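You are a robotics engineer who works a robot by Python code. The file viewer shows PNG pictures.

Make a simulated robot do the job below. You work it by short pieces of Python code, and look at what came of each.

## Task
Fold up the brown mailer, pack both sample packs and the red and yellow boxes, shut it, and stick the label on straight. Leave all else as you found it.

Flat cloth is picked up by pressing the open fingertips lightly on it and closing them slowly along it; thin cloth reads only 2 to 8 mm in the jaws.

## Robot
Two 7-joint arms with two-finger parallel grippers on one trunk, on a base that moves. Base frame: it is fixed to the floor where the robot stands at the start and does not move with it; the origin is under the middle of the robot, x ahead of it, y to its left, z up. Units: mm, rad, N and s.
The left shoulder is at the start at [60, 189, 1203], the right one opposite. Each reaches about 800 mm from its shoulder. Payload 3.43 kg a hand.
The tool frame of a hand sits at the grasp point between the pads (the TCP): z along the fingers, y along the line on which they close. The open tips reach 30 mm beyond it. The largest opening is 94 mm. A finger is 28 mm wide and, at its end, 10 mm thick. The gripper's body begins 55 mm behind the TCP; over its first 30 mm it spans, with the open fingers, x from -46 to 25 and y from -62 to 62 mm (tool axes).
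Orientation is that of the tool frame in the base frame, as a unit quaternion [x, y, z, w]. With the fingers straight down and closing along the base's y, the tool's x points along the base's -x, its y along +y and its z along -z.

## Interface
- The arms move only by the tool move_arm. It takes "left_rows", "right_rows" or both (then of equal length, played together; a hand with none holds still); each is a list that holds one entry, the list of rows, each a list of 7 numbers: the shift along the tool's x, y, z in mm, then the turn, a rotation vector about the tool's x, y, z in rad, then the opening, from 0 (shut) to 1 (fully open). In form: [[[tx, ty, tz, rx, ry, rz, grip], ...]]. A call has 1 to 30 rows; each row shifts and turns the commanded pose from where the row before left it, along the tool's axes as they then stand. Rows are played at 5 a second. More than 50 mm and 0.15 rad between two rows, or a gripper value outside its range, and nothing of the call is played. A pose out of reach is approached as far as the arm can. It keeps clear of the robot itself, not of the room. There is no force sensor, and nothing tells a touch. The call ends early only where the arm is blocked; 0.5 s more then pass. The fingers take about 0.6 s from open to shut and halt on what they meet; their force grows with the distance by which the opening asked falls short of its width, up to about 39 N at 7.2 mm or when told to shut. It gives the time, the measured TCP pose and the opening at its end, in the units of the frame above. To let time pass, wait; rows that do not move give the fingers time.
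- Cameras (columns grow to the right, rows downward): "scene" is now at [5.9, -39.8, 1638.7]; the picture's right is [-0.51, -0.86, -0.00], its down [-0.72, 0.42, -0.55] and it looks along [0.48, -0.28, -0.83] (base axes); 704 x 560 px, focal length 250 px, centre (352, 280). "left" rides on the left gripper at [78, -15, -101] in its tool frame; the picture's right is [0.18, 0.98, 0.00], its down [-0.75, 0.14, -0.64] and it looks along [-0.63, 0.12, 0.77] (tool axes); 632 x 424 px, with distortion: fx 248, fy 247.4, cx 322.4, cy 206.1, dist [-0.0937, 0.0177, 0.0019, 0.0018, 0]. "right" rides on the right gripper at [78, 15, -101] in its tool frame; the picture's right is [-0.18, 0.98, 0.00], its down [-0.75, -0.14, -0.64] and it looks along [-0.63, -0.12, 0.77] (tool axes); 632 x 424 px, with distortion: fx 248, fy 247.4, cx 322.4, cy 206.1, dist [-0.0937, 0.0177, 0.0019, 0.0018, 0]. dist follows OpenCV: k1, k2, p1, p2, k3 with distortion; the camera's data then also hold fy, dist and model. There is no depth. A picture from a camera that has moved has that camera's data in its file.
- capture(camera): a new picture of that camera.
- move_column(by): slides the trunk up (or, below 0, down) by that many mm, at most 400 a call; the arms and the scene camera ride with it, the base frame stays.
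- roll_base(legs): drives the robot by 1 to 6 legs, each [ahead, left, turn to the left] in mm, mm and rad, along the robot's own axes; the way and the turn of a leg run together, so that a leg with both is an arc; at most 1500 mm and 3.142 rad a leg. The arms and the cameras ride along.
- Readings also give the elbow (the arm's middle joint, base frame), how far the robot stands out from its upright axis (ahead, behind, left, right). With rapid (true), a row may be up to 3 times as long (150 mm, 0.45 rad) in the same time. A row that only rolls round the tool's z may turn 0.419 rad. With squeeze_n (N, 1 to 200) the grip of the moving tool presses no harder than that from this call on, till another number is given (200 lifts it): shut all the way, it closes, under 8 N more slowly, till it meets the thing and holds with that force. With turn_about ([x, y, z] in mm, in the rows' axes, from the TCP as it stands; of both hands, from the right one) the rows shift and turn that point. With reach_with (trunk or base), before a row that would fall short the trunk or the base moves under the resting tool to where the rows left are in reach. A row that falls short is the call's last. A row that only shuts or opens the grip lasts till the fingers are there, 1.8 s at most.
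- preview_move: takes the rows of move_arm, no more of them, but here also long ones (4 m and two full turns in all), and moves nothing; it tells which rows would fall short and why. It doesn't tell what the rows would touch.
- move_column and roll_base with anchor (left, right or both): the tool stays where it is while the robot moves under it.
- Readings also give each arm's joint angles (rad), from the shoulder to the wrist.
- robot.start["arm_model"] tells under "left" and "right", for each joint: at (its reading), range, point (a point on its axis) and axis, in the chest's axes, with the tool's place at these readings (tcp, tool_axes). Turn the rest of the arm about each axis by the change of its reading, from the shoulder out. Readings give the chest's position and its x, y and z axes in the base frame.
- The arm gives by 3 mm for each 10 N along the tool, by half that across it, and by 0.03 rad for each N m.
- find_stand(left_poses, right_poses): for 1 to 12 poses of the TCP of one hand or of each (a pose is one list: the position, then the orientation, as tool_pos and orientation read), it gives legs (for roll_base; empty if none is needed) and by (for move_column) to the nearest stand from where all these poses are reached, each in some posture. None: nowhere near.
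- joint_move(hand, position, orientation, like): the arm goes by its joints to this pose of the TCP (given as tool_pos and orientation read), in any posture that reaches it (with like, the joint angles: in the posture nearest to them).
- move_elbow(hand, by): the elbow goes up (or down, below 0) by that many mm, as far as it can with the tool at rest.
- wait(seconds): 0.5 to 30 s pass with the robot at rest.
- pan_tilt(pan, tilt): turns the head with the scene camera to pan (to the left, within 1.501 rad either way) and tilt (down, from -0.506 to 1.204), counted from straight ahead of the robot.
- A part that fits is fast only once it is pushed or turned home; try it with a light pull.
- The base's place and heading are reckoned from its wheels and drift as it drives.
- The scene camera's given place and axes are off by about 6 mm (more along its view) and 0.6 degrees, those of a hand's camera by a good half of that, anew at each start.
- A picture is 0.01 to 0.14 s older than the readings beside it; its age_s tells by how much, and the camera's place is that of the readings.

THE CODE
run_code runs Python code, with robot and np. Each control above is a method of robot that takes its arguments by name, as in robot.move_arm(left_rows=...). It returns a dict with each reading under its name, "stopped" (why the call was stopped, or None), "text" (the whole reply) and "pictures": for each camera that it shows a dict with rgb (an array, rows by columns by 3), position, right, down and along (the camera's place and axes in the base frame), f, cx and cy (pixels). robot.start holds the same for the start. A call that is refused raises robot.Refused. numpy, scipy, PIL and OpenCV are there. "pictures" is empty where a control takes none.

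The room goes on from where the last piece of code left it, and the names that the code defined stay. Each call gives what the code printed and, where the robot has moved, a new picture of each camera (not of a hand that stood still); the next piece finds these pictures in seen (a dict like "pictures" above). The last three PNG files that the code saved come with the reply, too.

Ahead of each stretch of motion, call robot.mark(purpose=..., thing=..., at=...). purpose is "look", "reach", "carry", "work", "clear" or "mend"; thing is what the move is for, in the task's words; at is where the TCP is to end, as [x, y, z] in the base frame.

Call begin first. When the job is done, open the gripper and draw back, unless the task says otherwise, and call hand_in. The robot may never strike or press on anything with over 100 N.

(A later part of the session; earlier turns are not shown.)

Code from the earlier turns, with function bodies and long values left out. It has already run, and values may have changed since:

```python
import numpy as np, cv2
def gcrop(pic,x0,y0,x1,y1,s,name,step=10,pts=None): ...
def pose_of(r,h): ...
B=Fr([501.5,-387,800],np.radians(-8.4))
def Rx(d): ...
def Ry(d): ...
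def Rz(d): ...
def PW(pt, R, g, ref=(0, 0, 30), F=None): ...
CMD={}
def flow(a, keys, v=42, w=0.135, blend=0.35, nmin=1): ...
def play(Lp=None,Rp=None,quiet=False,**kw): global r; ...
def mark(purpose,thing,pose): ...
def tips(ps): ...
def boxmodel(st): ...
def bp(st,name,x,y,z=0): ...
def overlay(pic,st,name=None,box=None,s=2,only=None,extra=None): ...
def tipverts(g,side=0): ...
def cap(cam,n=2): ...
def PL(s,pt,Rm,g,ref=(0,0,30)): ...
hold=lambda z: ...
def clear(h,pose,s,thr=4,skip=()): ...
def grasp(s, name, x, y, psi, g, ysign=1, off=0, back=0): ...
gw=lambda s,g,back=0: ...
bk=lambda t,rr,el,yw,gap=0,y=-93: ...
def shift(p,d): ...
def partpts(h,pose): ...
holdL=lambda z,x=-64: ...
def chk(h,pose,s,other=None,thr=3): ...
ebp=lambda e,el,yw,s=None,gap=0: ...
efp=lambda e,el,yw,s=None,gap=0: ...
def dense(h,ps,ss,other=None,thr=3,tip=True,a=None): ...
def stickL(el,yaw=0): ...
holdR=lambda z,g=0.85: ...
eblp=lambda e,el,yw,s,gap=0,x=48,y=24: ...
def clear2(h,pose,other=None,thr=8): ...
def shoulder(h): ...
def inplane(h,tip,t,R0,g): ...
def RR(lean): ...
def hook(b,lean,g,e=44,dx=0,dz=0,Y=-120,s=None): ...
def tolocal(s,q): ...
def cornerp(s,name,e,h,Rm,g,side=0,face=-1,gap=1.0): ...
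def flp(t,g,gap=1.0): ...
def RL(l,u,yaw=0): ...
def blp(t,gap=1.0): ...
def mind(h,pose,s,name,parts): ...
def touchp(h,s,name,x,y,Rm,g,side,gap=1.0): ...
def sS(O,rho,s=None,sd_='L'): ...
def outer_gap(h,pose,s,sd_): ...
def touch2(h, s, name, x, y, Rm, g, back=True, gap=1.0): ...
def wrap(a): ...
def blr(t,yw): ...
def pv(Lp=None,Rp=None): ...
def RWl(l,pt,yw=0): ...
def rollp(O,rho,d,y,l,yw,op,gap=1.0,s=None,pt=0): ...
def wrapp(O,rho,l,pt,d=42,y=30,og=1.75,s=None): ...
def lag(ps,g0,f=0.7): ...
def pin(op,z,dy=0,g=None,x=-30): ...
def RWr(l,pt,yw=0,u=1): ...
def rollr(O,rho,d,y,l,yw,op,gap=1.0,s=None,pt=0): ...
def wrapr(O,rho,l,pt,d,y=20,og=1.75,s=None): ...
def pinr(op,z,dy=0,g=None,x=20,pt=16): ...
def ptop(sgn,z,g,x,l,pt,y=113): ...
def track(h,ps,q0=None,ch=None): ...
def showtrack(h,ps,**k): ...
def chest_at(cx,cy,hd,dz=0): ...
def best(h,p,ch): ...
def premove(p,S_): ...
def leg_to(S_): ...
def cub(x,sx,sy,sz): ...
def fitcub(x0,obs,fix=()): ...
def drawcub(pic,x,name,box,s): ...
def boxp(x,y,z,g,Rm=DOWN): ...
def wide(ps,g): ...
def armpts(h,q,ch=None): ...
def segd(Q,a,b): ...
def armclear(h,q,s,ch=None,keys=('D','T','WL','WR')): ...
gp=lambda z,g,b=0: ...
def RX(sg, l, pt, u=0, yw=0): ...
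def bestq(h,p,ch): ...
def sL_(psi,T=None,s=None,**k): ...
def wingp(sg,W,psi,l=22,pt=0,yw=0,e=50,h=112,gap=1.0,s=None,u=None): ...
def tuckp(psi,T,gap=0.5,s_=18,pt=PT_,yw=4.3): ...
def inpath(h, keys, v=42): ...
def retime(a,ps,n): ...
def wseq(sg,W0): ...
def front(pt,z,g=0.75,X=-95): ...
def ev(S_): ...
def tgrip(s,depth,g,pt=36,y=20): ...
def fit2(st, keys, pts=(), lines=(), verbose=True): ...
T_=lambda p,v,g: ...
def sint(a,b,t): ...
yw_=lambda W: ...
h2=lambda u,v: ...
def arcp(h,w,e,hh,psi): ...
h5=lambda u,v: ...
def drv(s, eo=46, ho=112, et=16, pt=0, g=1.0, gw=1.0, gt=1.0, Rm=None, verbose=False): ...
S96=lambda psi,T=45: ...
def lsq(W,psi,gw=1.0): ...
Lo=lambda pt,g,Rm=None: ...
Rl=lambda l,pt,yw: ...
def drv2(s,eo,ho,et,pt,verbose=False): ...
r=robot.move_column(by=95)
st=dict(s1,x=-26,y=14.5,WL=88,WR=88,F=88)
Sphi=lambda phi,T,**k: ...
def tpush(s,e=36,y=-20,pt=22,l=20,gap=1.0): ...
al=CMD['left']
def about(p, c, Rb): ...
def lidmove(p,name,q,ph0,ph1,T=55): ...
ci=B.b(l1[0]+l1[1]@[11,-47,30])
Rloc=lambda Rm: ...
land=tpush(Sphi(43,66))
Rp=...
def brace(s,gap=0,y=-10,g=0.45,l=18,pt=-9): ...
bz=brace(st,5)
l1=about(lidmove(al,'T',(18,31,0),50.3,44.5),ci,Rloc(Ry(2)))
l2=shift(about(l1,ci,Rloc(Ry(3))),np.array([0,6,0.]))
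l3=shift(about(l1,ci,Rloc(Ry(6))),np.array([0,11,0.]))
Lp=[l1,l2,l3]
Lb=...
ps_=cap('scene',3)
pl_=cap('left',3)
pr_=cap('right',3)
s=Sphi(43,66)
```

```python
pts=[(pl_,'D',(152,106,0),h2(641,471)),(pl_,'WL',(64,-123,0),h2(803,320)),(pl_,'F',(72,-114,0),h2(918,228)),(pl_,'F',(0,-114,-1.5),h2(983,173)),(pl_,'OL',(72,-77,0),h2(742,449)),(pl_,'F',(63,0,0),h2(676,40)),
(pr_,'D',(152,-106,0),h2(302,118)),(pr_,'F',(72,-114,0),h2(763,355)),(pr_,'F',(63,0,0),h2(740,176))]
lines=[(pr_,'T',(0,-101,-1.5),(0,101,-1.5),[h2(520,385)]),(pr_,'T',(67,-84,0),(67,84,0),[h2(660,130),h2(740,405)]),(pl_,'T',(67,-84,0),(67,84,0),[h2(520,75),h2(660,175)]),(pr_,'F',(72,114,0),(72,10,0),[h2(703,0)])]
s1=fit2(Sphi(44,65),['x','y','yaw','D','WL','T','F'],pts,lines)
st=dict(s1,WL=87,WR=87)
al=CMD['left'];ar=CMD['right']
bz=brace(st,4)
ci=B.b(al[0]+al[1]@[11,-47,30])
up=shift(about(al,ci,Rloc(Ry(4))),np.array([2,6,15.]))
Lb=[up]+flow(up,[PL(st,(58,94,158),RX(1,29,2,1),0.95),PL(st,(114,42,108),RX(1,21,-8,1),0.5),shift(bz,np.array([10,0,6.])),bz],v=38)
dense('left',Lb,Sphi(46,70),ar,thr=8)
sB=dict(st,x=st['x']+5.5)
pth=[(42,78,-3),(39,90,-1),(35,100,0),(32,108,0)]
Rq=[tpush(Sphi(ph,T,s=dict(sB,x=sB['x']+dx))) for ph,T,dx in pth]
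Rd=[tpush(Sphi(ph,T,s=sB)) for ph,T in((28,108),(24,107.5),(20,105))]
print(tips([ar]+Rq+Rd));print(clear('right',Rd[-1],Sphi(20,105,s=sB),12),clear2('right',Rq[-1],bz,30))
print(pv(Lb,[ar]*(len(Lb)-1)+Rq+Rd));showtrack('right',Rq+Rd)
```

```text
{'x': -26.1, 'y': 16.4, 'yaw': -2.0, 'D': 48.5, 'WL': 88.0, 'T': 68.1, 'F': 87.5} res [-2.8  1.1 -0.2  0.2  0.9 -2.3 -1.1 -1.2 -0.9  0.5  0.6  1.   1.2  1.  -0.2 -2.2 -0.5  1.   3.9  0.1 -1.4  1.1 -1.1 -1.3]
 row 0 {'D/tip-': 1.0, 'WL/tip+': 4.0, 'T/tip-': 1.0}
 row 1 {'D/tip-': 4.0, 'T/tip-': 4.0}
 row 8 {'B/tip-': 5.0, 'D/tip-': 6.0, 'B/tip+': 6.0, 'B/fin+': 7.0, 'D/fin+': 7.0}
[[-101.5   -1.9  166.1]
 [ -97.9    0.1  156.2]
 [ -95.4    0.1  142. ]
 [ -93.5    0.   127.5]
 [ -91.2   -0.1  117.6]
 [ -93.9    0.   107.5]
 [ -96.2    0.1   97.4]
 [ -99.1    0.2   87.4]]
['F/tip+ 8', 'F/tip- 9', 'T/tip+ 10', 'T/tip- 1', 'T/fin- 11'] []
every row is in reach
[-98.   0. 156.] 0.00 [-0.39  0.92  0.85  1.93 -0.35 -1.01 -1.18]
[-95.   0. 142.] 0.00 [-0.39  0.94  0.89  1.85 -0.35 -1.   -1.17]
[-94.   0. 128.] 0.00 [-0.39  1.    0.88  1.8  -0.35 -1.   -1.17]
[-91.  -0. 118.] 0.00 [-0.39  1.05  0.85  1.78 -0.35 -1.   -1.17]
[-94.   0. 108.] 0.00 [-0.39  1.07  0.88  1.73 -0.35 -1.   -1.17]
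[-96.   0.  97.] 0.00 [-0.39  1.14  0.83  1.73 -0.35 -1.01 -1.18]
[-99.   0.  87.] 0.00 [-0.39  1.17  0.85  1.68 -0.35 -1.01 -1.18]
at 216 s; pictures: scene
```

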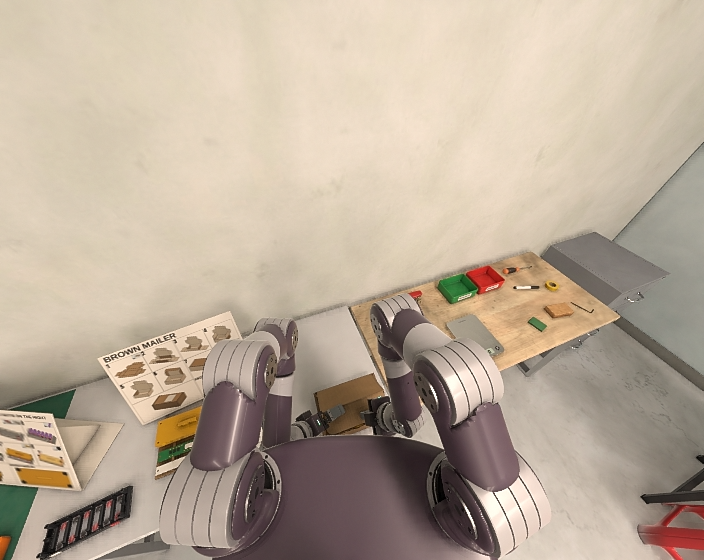

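```python
def nearp(s,e,pt,g=0.72,l=20,y=-20,gap=1.0):
    Rm=Rz(s['yaw'])@RX(-1,l,pt);n=-boxmodel(s)['T'][0][:3,2]
    p0=PW(bp(s,'T',e,y,0),Rm,g,(0,47*g,30));t=30.
    for _ in range(40):
        d=mind('right',shift(p0,n*t),s,'T',['tip+','fin+'])-gap
        if d<0.05: break
        t-=max(0.05,d*0.9)
    return shift(p0,n*t)
def fard(p,s):
    M=boxmodel(s)['D'][0];V=(B.b(p[0])+(tipverts(p[2],-1)*[11/12,1,1])@(B.R.T@p[1]).T-M[:3,3])@M[:3,:3];v=V[np.argmax(V[:,2])];return -v[2]-1.5,v
def twop(s,e=36,g=0.72,gl=1.0,**k):
    lo,hi=-25.,45.
    for _ in range(14):
        m=(lo+hi)/2
        if fard(nearp(s,e,m,g,**k),s)[0]>gl: hi=m
        else: lo=m
    return nearp(s,e,m,g,**k),m
for ph,T in((44,62),(40,80),(36,96),(32,108),(27,108),(22,107),(19,105)):
    s=Sphi(ph,T,s=sB);p,m=twop(s);print(ph,T,'pitch %.1f'%m,fard(p,s),tips([p])[0],[x for x in clear('right',p,s,10)],bestq('right',p,None)[38:])
```

```text
44 62 pitch -14.4 (np.float64(0.9990049452709631), array([113.5, -24.6,  -2.5])) [-54.2   0.4 166.3] ['D/tip- 2', 'T/tip+ 2']  B 0.58(j4 1.7 j5 -2.3 j6 -0.46 j7 0.7)
40 80 pitch -4.1 (np.float64(1.0022033607364267), array([106.5, -28.7,  -2.5])) [-55.3  -1.6 150.4] ['D/tip- 2', 'T/tip+ 2']  B 0.93(j4 1.6 j5 -1.7 j6 -0.35 j7 0.1)
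36 96 pitch 2.3 (np.float64(0.9967550050712695), array([ 97.2, -31.3,  -2.5])) [-52.6  -3.  135.6] ['D/tip- 2', 'T/tip+ 1'] B 0.88(j4 1.7 j5 -1.1 j6 -0.39 j7 -0.5)
32 108 pitch 5.6 (np.float64(0.999366913583192), array([ 88.3, -32.6,  -2.5])) [-48.9  -3.8 123.5] ['D/tip- 1', 'T/tip+ 1'] B 0.90(j4 1.7 j5 -0.9 j6 -0.45 j7 -0.7)
27 108 pitch 11.1 (np.float64(0.9987837181096455), array([ 88.5, -34.8,  -2.5])) [-52.6  -4.7 114. ] ['D/tip- 1', 'T/tip+ 1'] B 0.91(j4 1.7 j5 -0.7 j6 -0.57 j7 -0.9)
22 107 pitch 16.7 (np.float64(0.9966208106834271), array([ 89.6, -37. ,  -2.5])) [-56.2  -5.7 104.4] ['D/tip- 2', 'T/tip+ 1'] B 0.85(j4 1.6 j5 -0.5 j6 -0.72 j7 -1.0)
19 105 pitch 20.3 (np.float64(0.9982879672005578), array([ 91.3, -38.4,  -2.5])) [-59.   -6.3  98.7] ['F/tip+ 6', 'D/tip- 1', 'T/tip+ 1'] B 0.87(j4 1.7 j5 -0.4 j6 -0.85 j7 -1.1)
at 216 s; pictures: none, as the robot has not moved
```

```python
ar=CMD['right'];al=CMD['left']
s46=Sphi(45.5,54)
la=nearp(Sphi(43.5,66),37,6)
h1=shift(ar,np.array([-3,0,19.]))
h2_=shift(nearp(s46,38,14,0.4),np.array([0,0,14.]));h2_=(h2_[0],h2_[1],0.2)
h3=shift(nearp(s46,37,8),np.array([0,0,10.]));h3=(h3[0],h3[1],0.55)
h4=shift(nearp(s46,37,6),np.array([0,0,3.]))
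Rp=[h1,h2_,h3,h4,la]
print(tips(Rp))
for lead in(0,1):
    print('lead',lead);dense('right',[(p[0],p[1],Rp[min(i+lead,4)][2]) for i,p in enumerate(Rp[:4])],s46,al,thr=6)
bz=brace(st,4,y=-2)
up=shift(about(al,ci,Rloc(Ry(4))),np.array([0,8,17.]))
Lb=[up]+flow(up,[PL(st,(58,98,164),RX(1,29,2,1),0.95),PL(st,(116,48,108),RX(1,21,-8,1),0.5),shift(bz,np.array([10,0,6.])),bz],v=38)
dense('left',Lb,Sphi(45,69),la,thr=8)
Rq=[nearp(Sphi(ph,T,s=dict(sB,x=sB['x']+dx)),36,pt) for ph,T,dx,pt in((41,79,-3,6),(37.5,91,-1,6),(34.5,101,0,6),(32,108,0,5.6))]
print([clear2('right',p,bz,20) for p in [la]+Rq])
print(pv([al]*5+Lb,Rp+[la]*len(Lb)+Rq))
```

```text
[[-104.5   -1.9  185.1]
 [ -74.1   -3.5  201.9]
 [ -57.7   -4.1  197.5]
 [ -57.6   -3.7  189.4]
 [ -60.2   -3.6  173.3]]
lead 0
 row 0 {'T/tip+': -6.0, 'T/tip-': -5.0}
 row 3 {'T/tip+': 4.0}
lead 1
 row 0 {'T/tip+': -5.0, 'T/tip-': -6.0}
 row 1 {'T/tip+': 4.0}
 row 3 {'T/tip+': 4.0}
 row 0 {'D/tip-': 2.0, 'WL/tip+': 5.0, 'T/tip-': 2.0}
 row 8 {'B/tip+': 6.0, 'B/tip-': 5.0, 'B/fin+': 7.0, 'D/tip-': 6.0, 'D/fin+': 7.0}
[['HAND cam/tip- 28'], ['HAND cam/fin- 30'], ['HAND cam/fin- 34'], [], ['HAND cam/motor 33']]
every row is in reach
at 216 s; pictures: scene
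```

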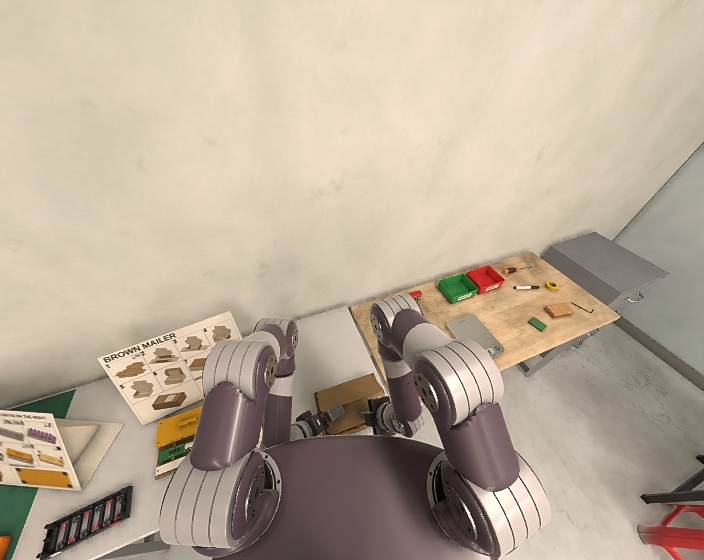

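```python
mark('reach','tuck flap and lid of the mailer',la)
play(None,Rp,quiet=True)
mark('reach','back wall of the mailer, to steady it',bz)
play(Lb,None)
ps_=cap('scene',3);pl_=cap('left',3);pr_=cap('right',3)
s=Sphi(44,66)
overlay(ps_,s,'a.png',(260,300,460,500),5,only=['D','T','WL','WR','F','SL','SR'])
overlay(pl_,s,'b.png',None,2,only=['D','T','WL','WR','F','SL','SR','B'])
overlay(pr_,s,'c.png',None,2,only=['D','T','WL','WR','F','SL','SR','B','IL'])
```

```text
STOPPED time: 218.3
left_tool_pos: [444.9, -262.6, 972.2]
left_orientation: [0.006, 0.929, -0.352, 0.115]
left_width: 93.9
left_joint angles: [-0.044, 1.241, 0.798, 1.984, -0.469, -1.508, 0.714]
left_elbow: [562.3, -224.8, 1321.3]
right_tool_pos: [434.6, -392.6, 1003.3]
right_orientation: [-0.623, 0.761, 0.069, 0.168]
right_width: 67.2
right_joint angles: [-0.33, 0.887, 0.499, 1.977, -0.82, -0.483, -0.763]
right_elbow: [426.5, -461.4, 1468.2]
left joints allow a turn about the tool's z of: [3.665, -2.269]
trunk travel left (down, up): [-943.0, 47.0]
robot x, y, heading: [181.4, -219.7, -0.499]
stands out: [405.0, 247.0, 257.0, 272.0]
chest position: [182.0, -218.1, 1372.1]
chest axes: [[0.8783, -0.4781, -0.0013], [0.4781, 0.8783, -0.0002], [0.0013, -0.0005, 1.0]]
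head pan, tilt: [-0.002, 0.799]
stopped in row 1 (left hand): the arm was blocked (arm near the robot's body); the commanded pose is now the measured one
left tip [-65.1  96.3 150.4] err [-149.8   95.3   86.5] rot [-22.5 -22.5  16. ] w 93.9 q [-0.044, 1.241, 0.798, 1.984, -0.469, -1.508, 0.714]
right tip [-61.7  -5.2 175.3] err [-1.6 -1.6  2. ] rot [-0.  -0.3  0. ] w 67.2 q [-0.33, 0.887, 0.499, 1.977, -0.82, -0.483, -0.763]
t 218.3 chest z 1372.1 stopped stopped in row 1 (left hand): the arm was blocked (arm near the robot's body); the commanded pose is now the measured one
Traceback (most recent call last):
  File "code209", line 4, in <module>
    play(Lb,None)
    ~~~~^^^^^^^^^
  File "code11", line 75, in play
    print('STOPPED',r['text']);status(r);sync(r,list(d));raise RuntimeError('stopped')
                                                         ^^^^^^^^^^^^^^^^^^^^^^^^^^^^^
RuntimeError: stopped
at 218 s; pictures: scene, right
```

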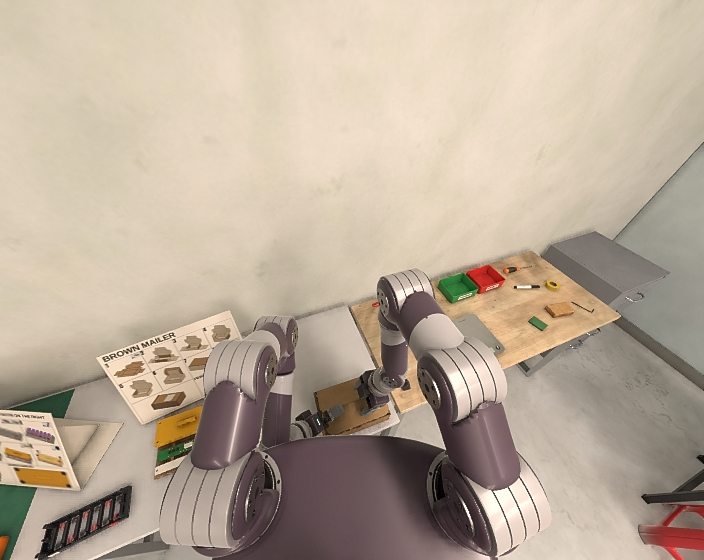

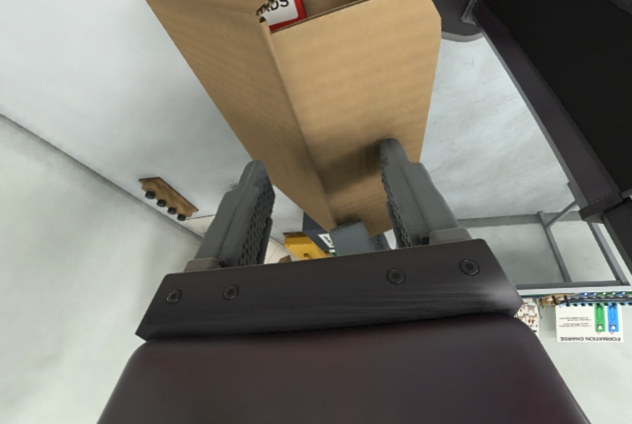

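```python
CMD['left']=(CMD['left'][0],CMD['left'][1],1.0);al=CMD['left']
cf=B.b(al[0]+al[1]@[-11,-47,30])
print(tolocal(st,cf),bp(Sphi(44,66),'D',152,40,-1.5),cf,clear('left',al,Sphi(44,66),15))
for ry,rx,d in((8,0,(4,8,8)),(8,-2,(4,8,8)),(8,0,(10,10,8)),(8,0,(0,12,4)),(8,0,(0,12,0)),(4,0,(0,8,17))):
    up=shift(about(al,cf,Rloc(Rx(rx)@Ry(ry))),np.array(d,float))
    print(ry,rx,d,pv([up],None)[:150],clear('left',up,Sphi(44.5,68),10))
```

```text
[-29.2  45.6 183.5] [-53.3  57.4 180.6] [-53.7  63.  183.5] ['D/tip- 2', 'WL/tip+ 1', 'T/tip- 2']
8 0 (4, 8, 8) every row is in reach ['D/tip- 9', 'T/tip- 9']
8 -2 (4, 8, 8) every row is in reach ['D/tip- 9', 'WL/tip+ 10', 'T/tip- 9']
8 0 (10, 10, 8) every row is in reach ['D/tip- 9', 'T/tip- 9']
8 0 (0, 12, 4) every row is in reach ['D/tip- 6', 'T/tip- 6']
8 0 (0, 12, 0) every row is in reach ['D/tip- 2', 'T/tip- 2']
4 0 (0, 8, 17) left hand would fall short: row 1 (row 1: the arm would meet the robot's body; short by 10.0 mm and 0.035 rad; the last pose is in reach with the trun []
at 218 s; pictures: scene
```

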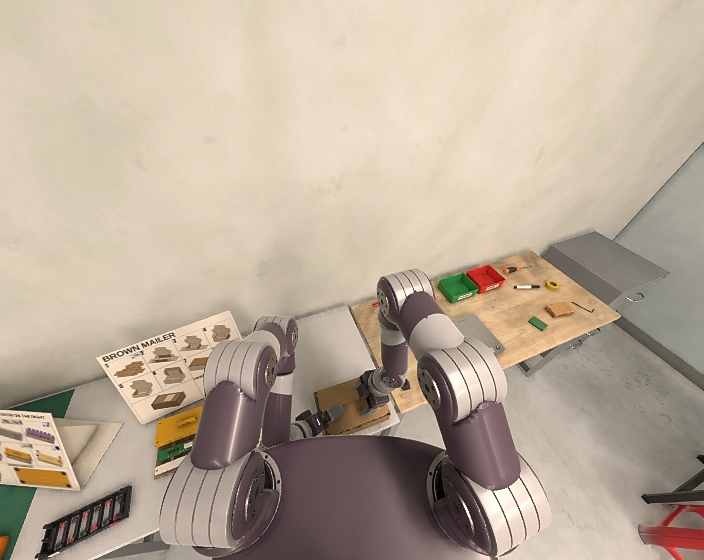

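```python
up=shift(about(al,cf,Rloc(Ry(8))),np.array([8,10,7.]))
Lb=[up]+flow(up,[shift(about(up,cf,Rloc(Ry(7))),np.array([28,3,3.])),PL(st,(62,98,162),RX(1,29,2,1),0.95),PL(st,(116,48,108),RX(1,21,-8,1),0.5),shift(bz,np.array([10,0,6.])),bz],v=38)
dense('left',Lb,Sphi(45,69),CMD['right'],thr=8)
t=pv(Lb,None);print(t)
if t.startswith('every row'):
    mark('reach','back wall of the mailer, to steady it',bz)
    play(Lb,None)
    ps_=cap('scene',3);pl_=cap('left',3);pr_=cap('right',3)
    s=Sphi(44,66)
    overlay(ps_,s,'a.png',(260,300,460,500),5,only=['D','T','WL','WR','F','SL','SR'])
    overlay(pl_,s,'b.png',None,2,only=['D','T','WL','WR','F','SL','SR','B'])
    overlay(pr_,s,'c.png',None,2,only=['D','T','WL','WR','F','SL','SR','B','IL'])
```

```text
row 0 {'D/tip-': 2.0, 'WL/tip+': 4.0, 'T/tip-': 2.0}
 row 1 {'D/tip-': 7.0, 'T/tip-': 7.0}
 row 8 {'B/tip+': 6.0, 'B/tip-': 5.0, 'B/fin+': 7.0, 'D/tip-': 6.0, 'D/fin+': 7.0}
every row is in reach
left tip [69.5  9.7 56.2] err [-1.2 -1.  -1.2] rot [ 0.4 -0.1  0.2] w 42.6 q [-0.188, 1.581, -0.066, 1.524, -1.826, -0.356, 2.328]
right tip [-61.8  -5.2 175.4] err [-1.6 -1.6  2.1] rot [ 0.  -0.3  0.1] w 67.2 q [-0.33, 0.885, 0.501, 1.979, -0.817, -0.485, -0.764]
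t 221.5 chest z 1372.1 stopped None
at 222 s; pictures: scene, left, a.png, b.png, c.png
```

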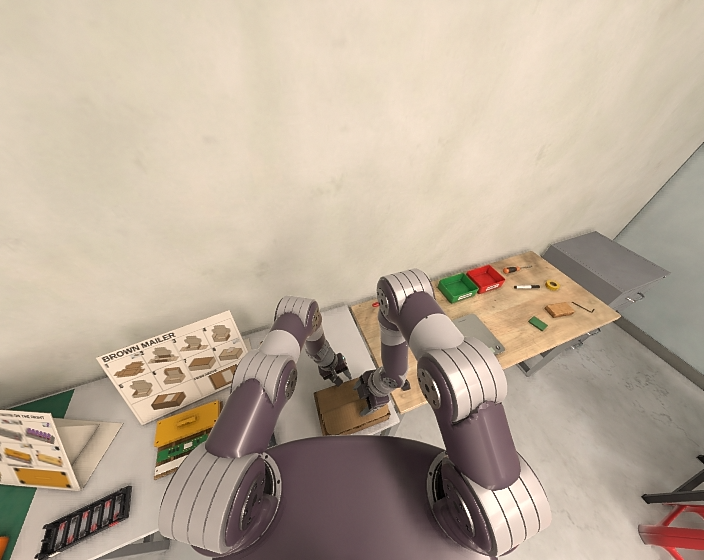

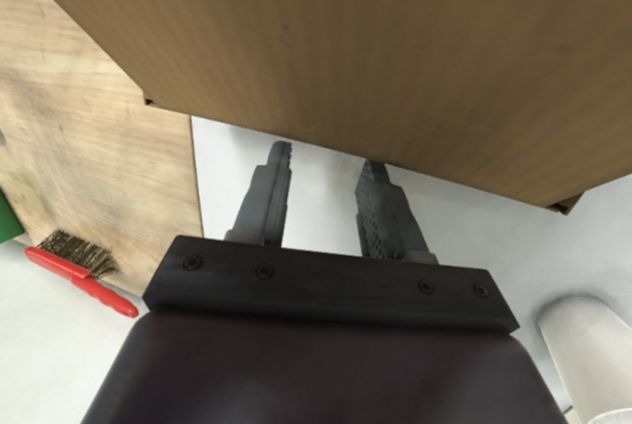

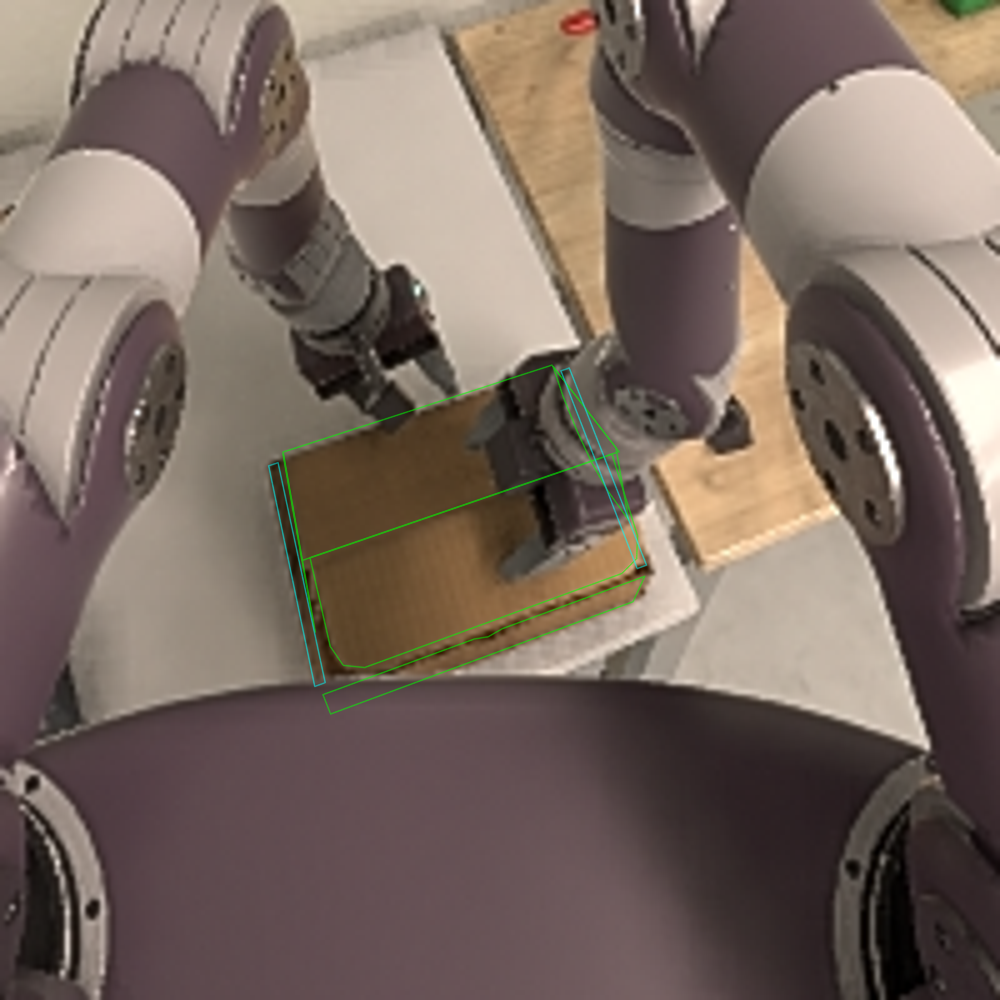

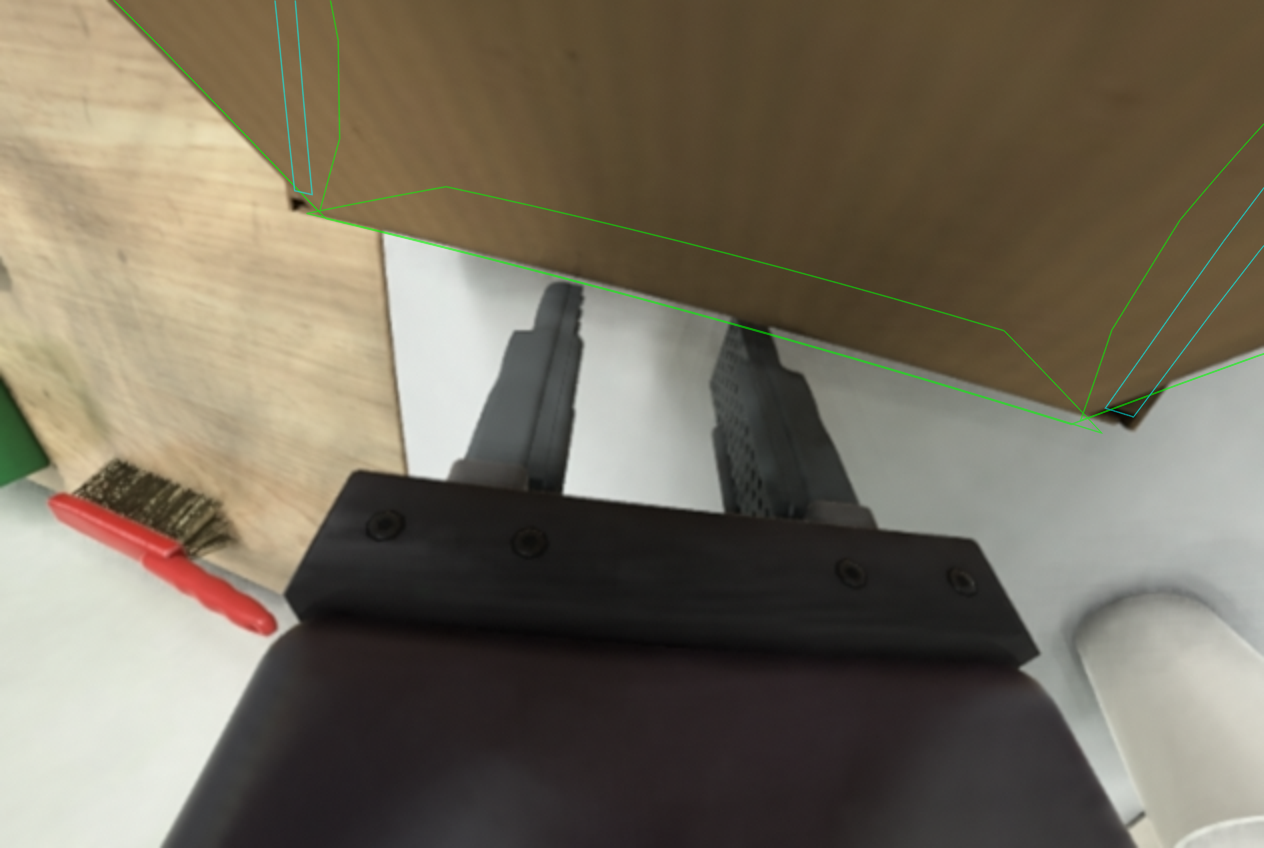

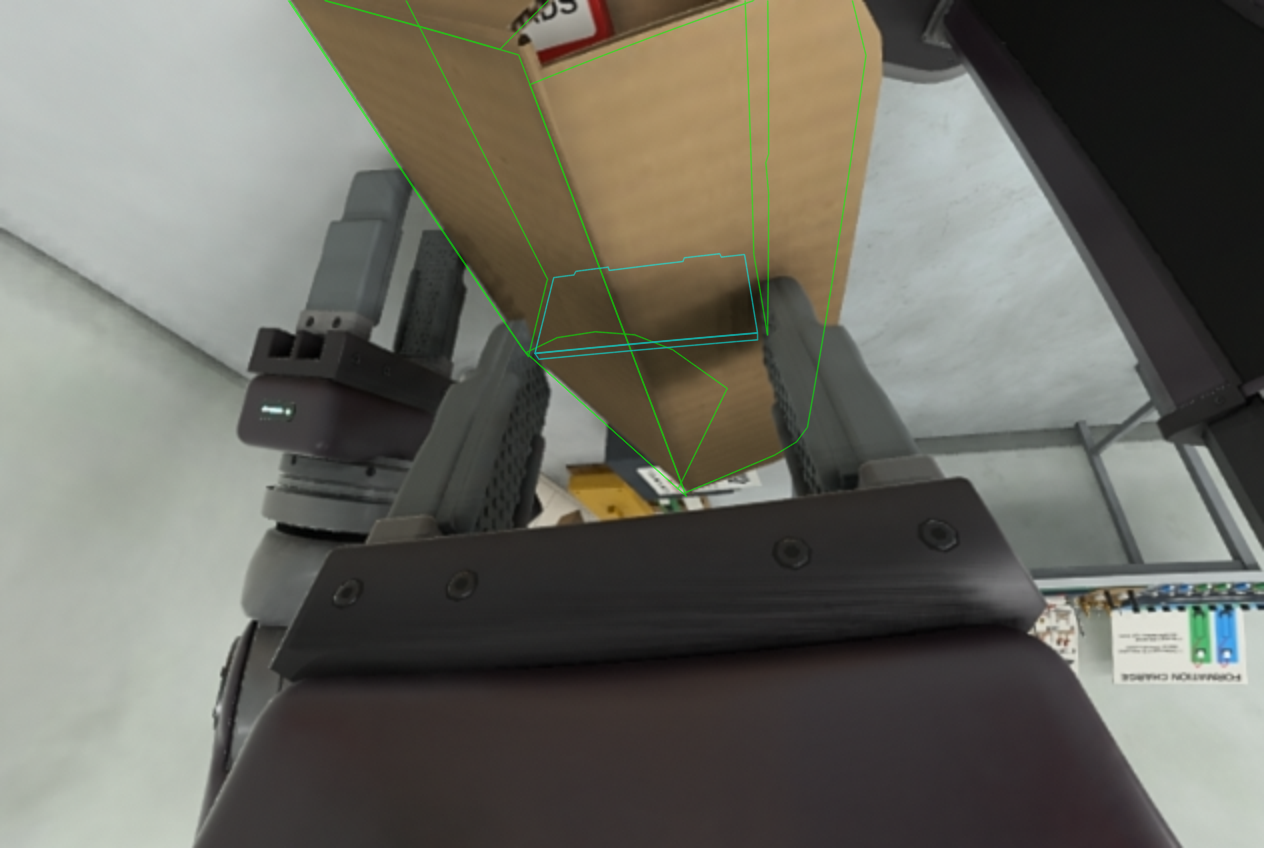

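```python
CMD['right']=(CMD['right'][0]+B.R@np.array([-1.,-1.,1.5]),CMD['right'][1],CMD['right'][2])
sB=dict(st,x=-21.3)
Rq=[nearp(Sphi(ph,T,s=dict(sB,x=sB['x']+dx)),36,pt) for ph,T,dx,pt in((41,79,-4,6),(37.5,91,-1.5,6),(34.5,101,0,6),(32,108,0,5.6))]
t=pv(None,Rq);print(t)
mark('work','tuck flap of the mailer',Rq[-1])
play(None,Rq)
ps_=cap('scene',3);pl_=cap('left',3);pr_=cap('right',3)
s=Sphi(32,108,s=sB)
overlay(ps_,s,'a.png',(260,300,460,500),5,only=['D','T','WL','WR','F','SL','SR'])
overlay(pl_,s,'b.png',None,2,only=['D','T','WL','WR','F','SL','SR','B'])
overlay(pr_,s,'c.png',None,2,only=['D','T','WL','WR','F','SL','SR','B','IL'])
```

```text
every row is in reach
left tip [70.7 10.7 56.8] err [ 0.   0.1 -0.7] rot [ 0.3 -0.1  0.4] w 42.6 q [-0.188, 1.581, -0.068, 1.522, -1.824, -0.356, 2.328]
right tip [-51.8  -3.2 122.2] err [-2.   0.4 -1.3] rot [0.3 0.3 0.1] w 67.8 q [-0.332, 1.07, 0.487, 1.808, -0.848, -0.475, -0.731]
t 222.7 chest z 1372.1 stopped None
at 223 s; pictures: scene, right, a.png, b.png, c.png
```

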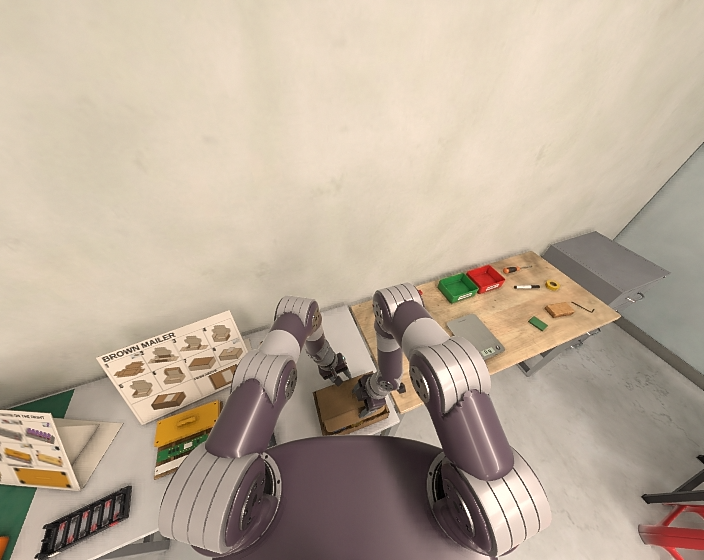

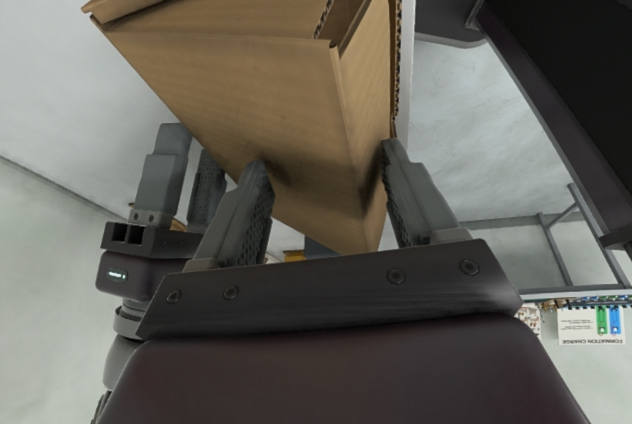

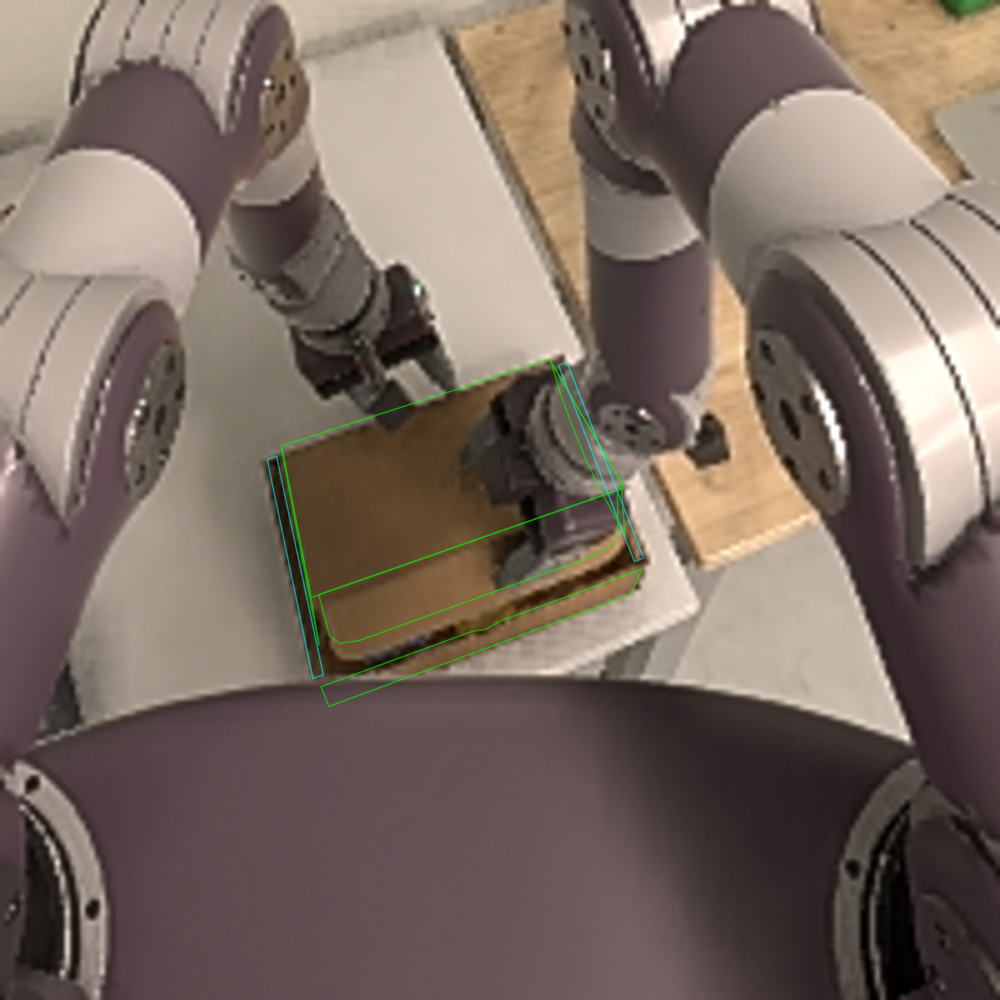

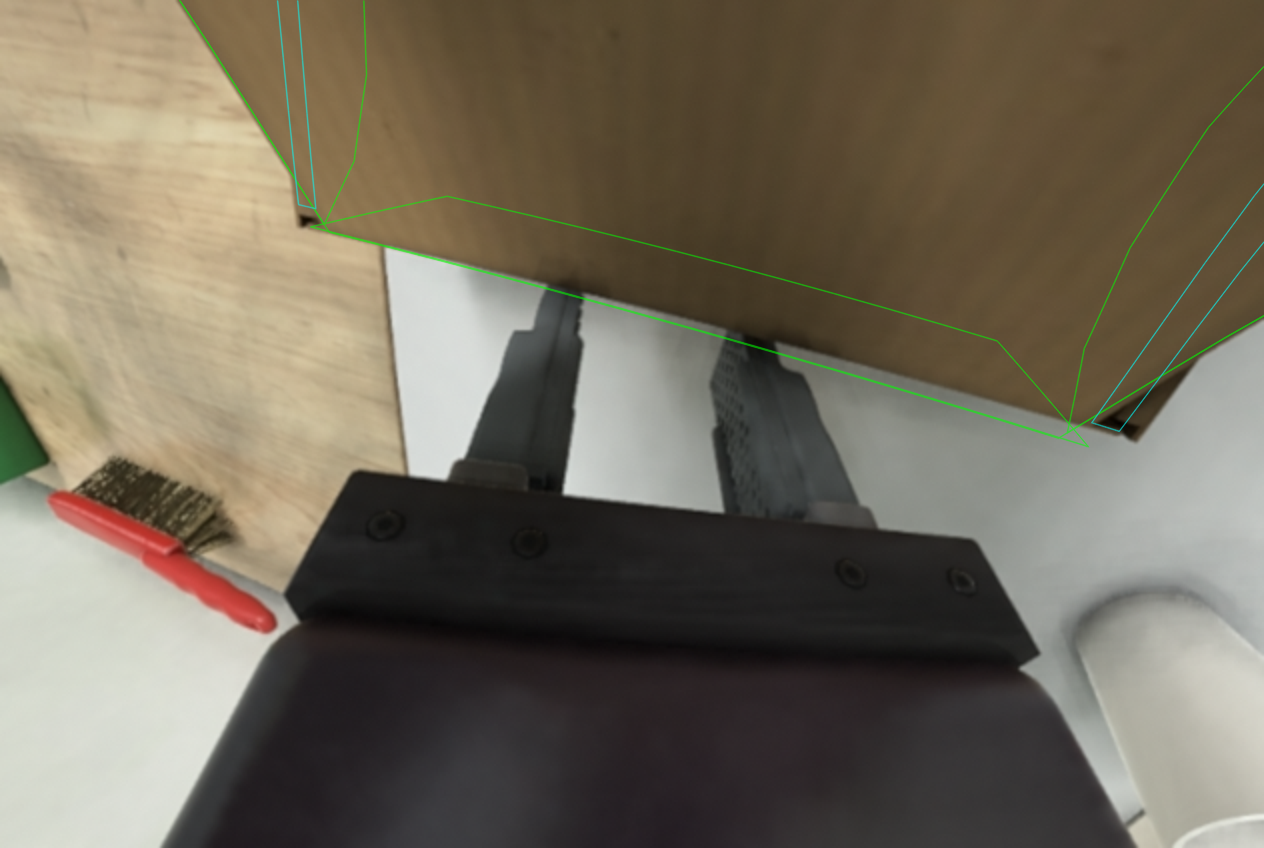

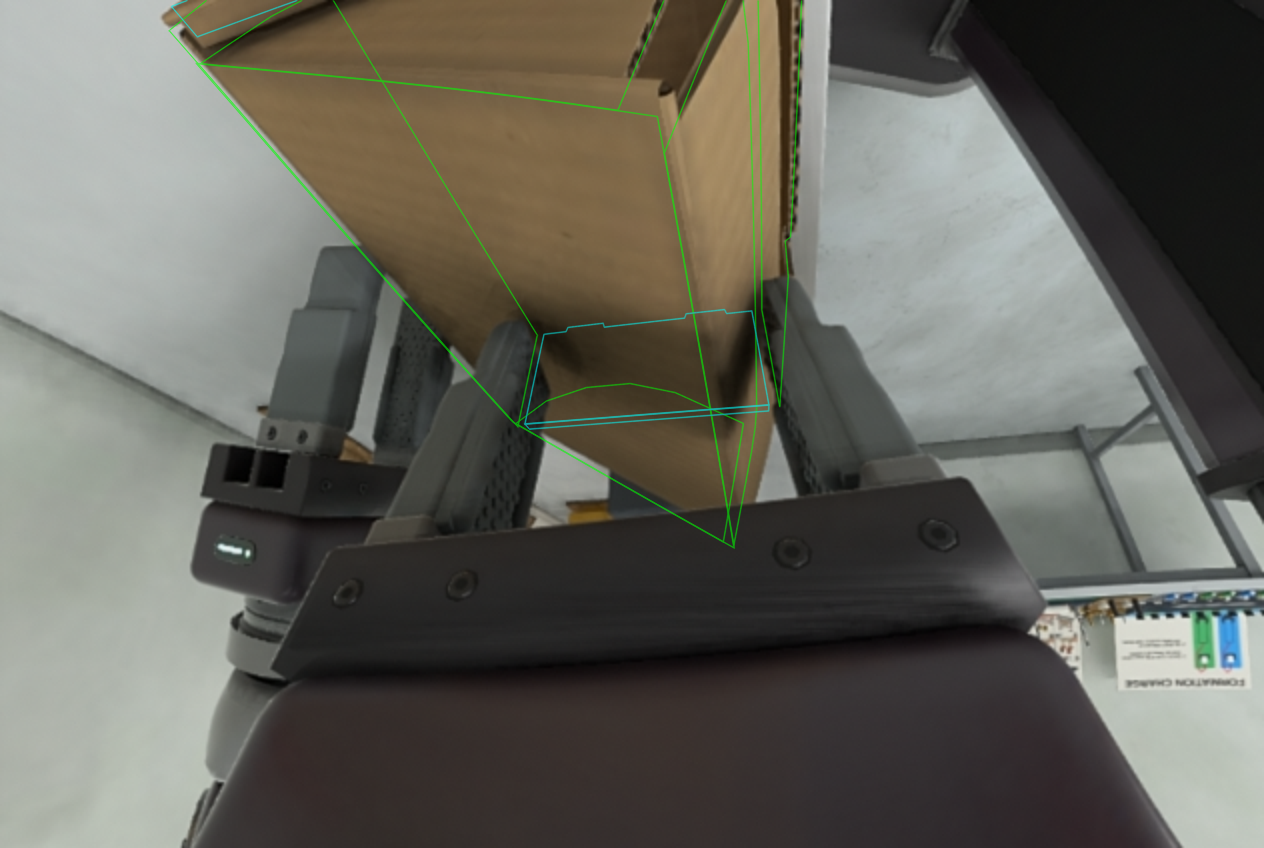

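```python
pts=[(pr_,'D',(152,-106,0),h2(665,89)),(pr_,'D',(0,-106,0),h2(205,62)),(pr_,'B',(72,-114,0),h2(184,35)),(pr_,'OR',(72,77,0),h2(168,20)),(pr_,'F',(63,0,0),h2(787,243)),
(pl_,'OL',(72,-77,0),h2(1134,437)),(pl_,'OR',(72,77,0),h2(301,224))]
lines=[(pr_,'F',(72,114,0),(72,10,0),[h2(797,0),h2(793,220)]),(pr_,'T',(67,-84,-1.5),(67,84,-1.5),[h2(779,130),h2(780,260)]),(pr_,'T',(0,-101,0),(50,-101,0),[h2(735,0)]),(pl_,'D',(0,-106,-1.5),(0,106,-1.5),[h2(380,240),h2(1050,408)]),(pr_,'D',(0,-106,-1.5),(0,106,-1.5),[h2(350,226)])]
s1=fit2(Sphi(31,102,s=sB),['x','y','yaw','B','D','T','F'],pts,lines)
def edgegap(s):
    h=tolocal(s,bp(s,'D',0,0,0));e=tolocal(s,bp(s,'T',67,0,-1.5));f=tolocal(s,bp(s,'F',72,0,1.5))
    return 'phi %.1f edge %s wall %s radial margin %.1f'%(180-s['B']-s['D'],e,f,np.linalg.norm(f-h)-np.linalg.norm(e-h))
print(edgegap(s1))
overlay(pr_,s1,'c.png',(250,0,450,220),5,only=['D','T','WR','F'])
overlay(ps_,s1,'a.png',(300,360,410,445),10,only=['D','T','F'])
gcrop(pr_,320,0,430,170,6,'b.png',10)
p,Rm=pose_of(r,'right');print(clear('right',(p,Rm,0.72),s1,10),fard((p,Rm,0.72),s1))
M=boxmodel(s1)['T'][0];V=(B.b(p)+(tipverts(0.72,1)*[11/12,1,1])@(B.R.T@Rm).T-M[:3,3])@M[:3,:3];print(V)
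p,Rm=pose_of(r,'left');print(clear('left',(p,Rm,0.45),s1,10))
```

```text
{'x': -22.6, 'y': 15.9, 'yaw': -0.3, 'B': 90.3, 'D': 58.0, 'T': 105.8, 'F': 87.6} res [ 2.5  2.4  0.4  3.  -2.5  0.6 -3.3  0.2  0.6 -4.3 -2.4 -4.5  1.8 -0.1 -0.8  0.1 -0.4 -0.2 -0.7 -0.7 -0.  -3.2]
phi 31.7 edge [-73.   -0.   89.8] wall [-78.   -0.   73.5] radial margin 4.2
['D/tip- 2', 'T/tip+ -2', 'T/fin+ 8'] (np.float64(0.9302021970183447), array([ 86. , -31.7,  -2.4]))
[[ 42.7 -27.   -6.9]
 [ 39.6 -27.5   1. ]
 [ 35.1  -6.3  -8.4]
 [ 32.1  -6.9  -0.5]]
['B/tip+ 5', 'B/tip- 4', 'B/fin+ 8', 'D/tip+ 9', 'D/tip- 5', 'D/fin+ 8']
at 223 s; pictures: c.png, a.png, b.png
```

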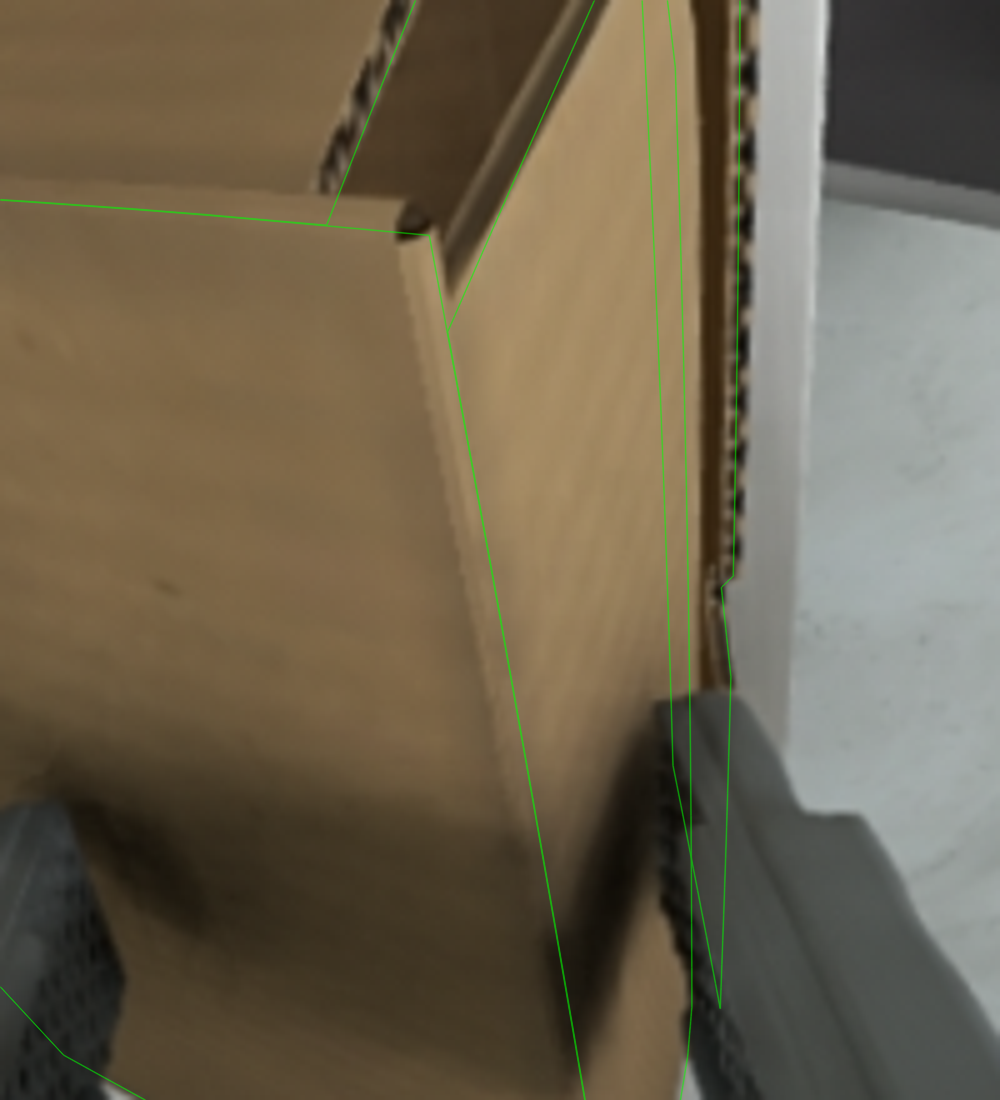

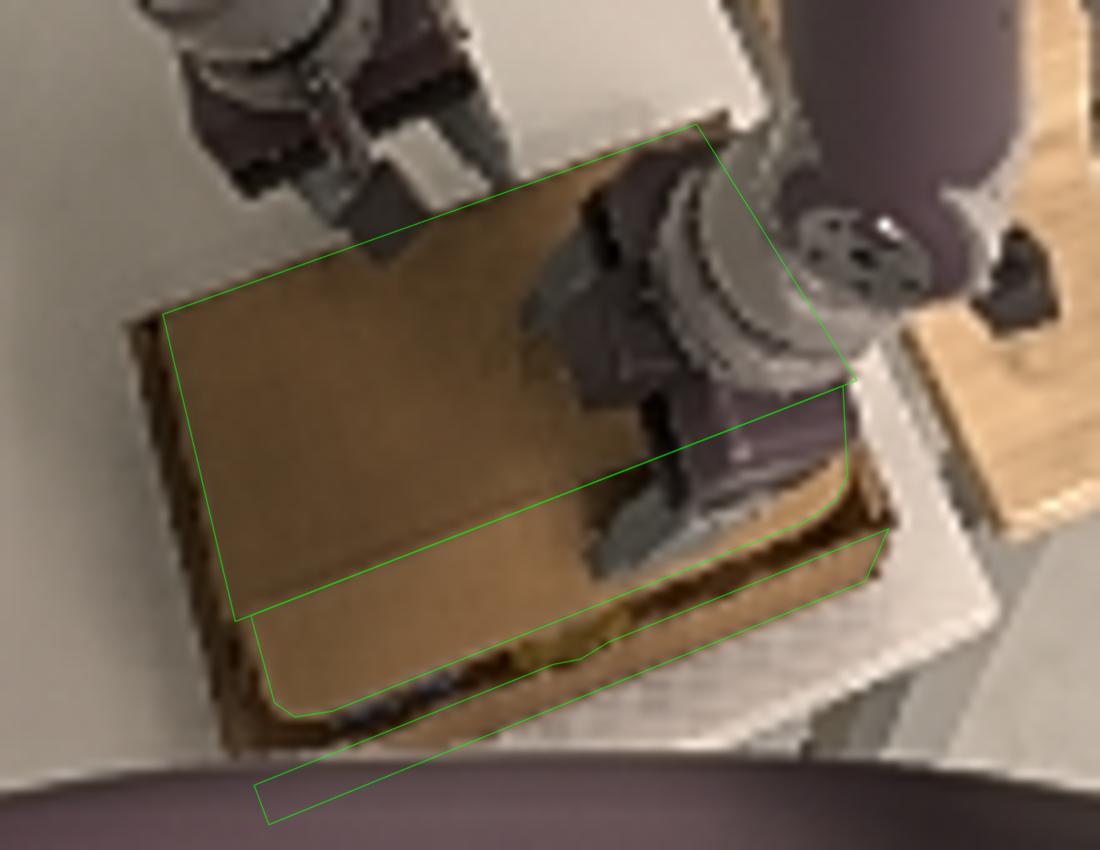

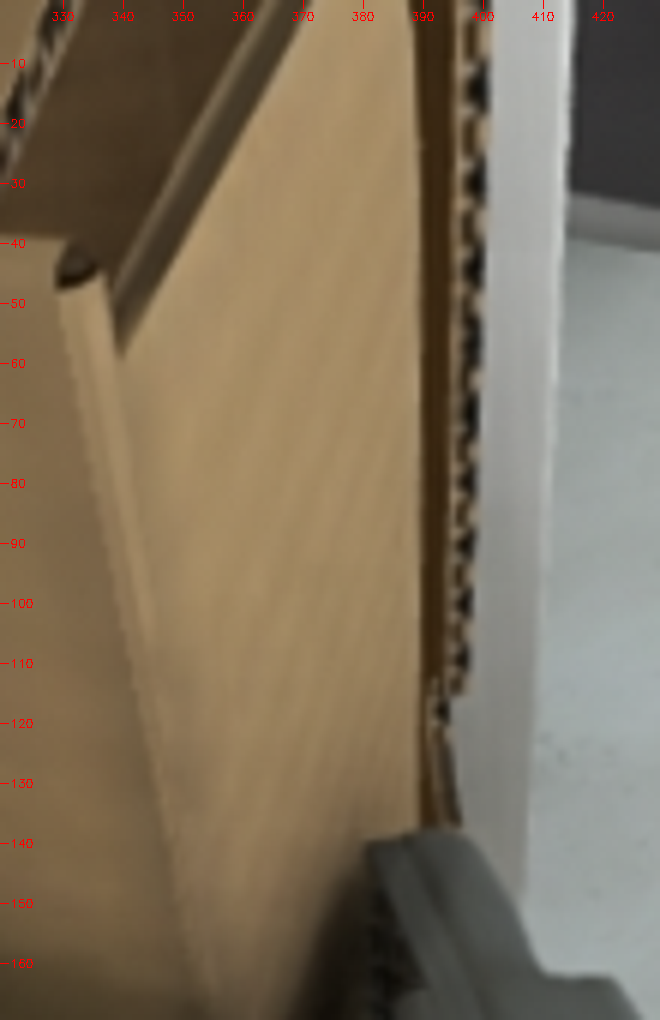

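```python
st=dict(s1,yaw=-0.8,WL=88,WR=88)
hc=bp(st,'D',0,0,0);ar=CMD['right']
Rd=[shift(about(ar,hc,Rloc(Ry(-d))),np.array([1.,0,0])) for d in(3.5,7.2,10.8)]
print(tips(Rd),clear('right',Rd[-1],Sphi(21,106),10),clear2('right',Rd[-1],CMD['left'],20))
t=pv(None,Rd);print(t)
mark('work','lid of the mailer',Rd[-1])
play(None,Rd)
ps_=cap('scene',3);pl_=cap('left',3);pr_=cap('right',3)
s=Sphi(21,106)
overlay(ps_,s,'a.png',(300,360,410,445),10,only=['D','T','F'])
overlay(pr_,s,'c.png',None,2,only=['D','T','WR','F','SR','B'])
```

```text
[[-51.5  -3.7 117.1]
 [-54.   -3.7 110.2]
 [-56.1  -3.6 103.3]] ['D/tip+ 8', 'D/tip- 4', 'D/fin+ 8', 'T/tip+ -4', 'T/fin+ 5'] []
every row is in reach
left tip [71.1 10.8 57. ] err [ 0.4  0.2 -0.5] rot [ 0.3 -0.1  0.4] w 42.6 q [-0.188, 1.58, -0.066, 1.522, -1.822, -0.354, 2.327]
right tip [-56.9  -4.2 103.5] err [-0.9 -0.5  0.1] rot [-0.  -0.3  0.3] w 67.7 q [-0.33, 1.082, 0.688, 1.735, -0.534, -0.738, -1.112]
t 223.8 chest z 1372.1 stopped None
at 224 s; pictures: scene, right, a.png, c.png
```

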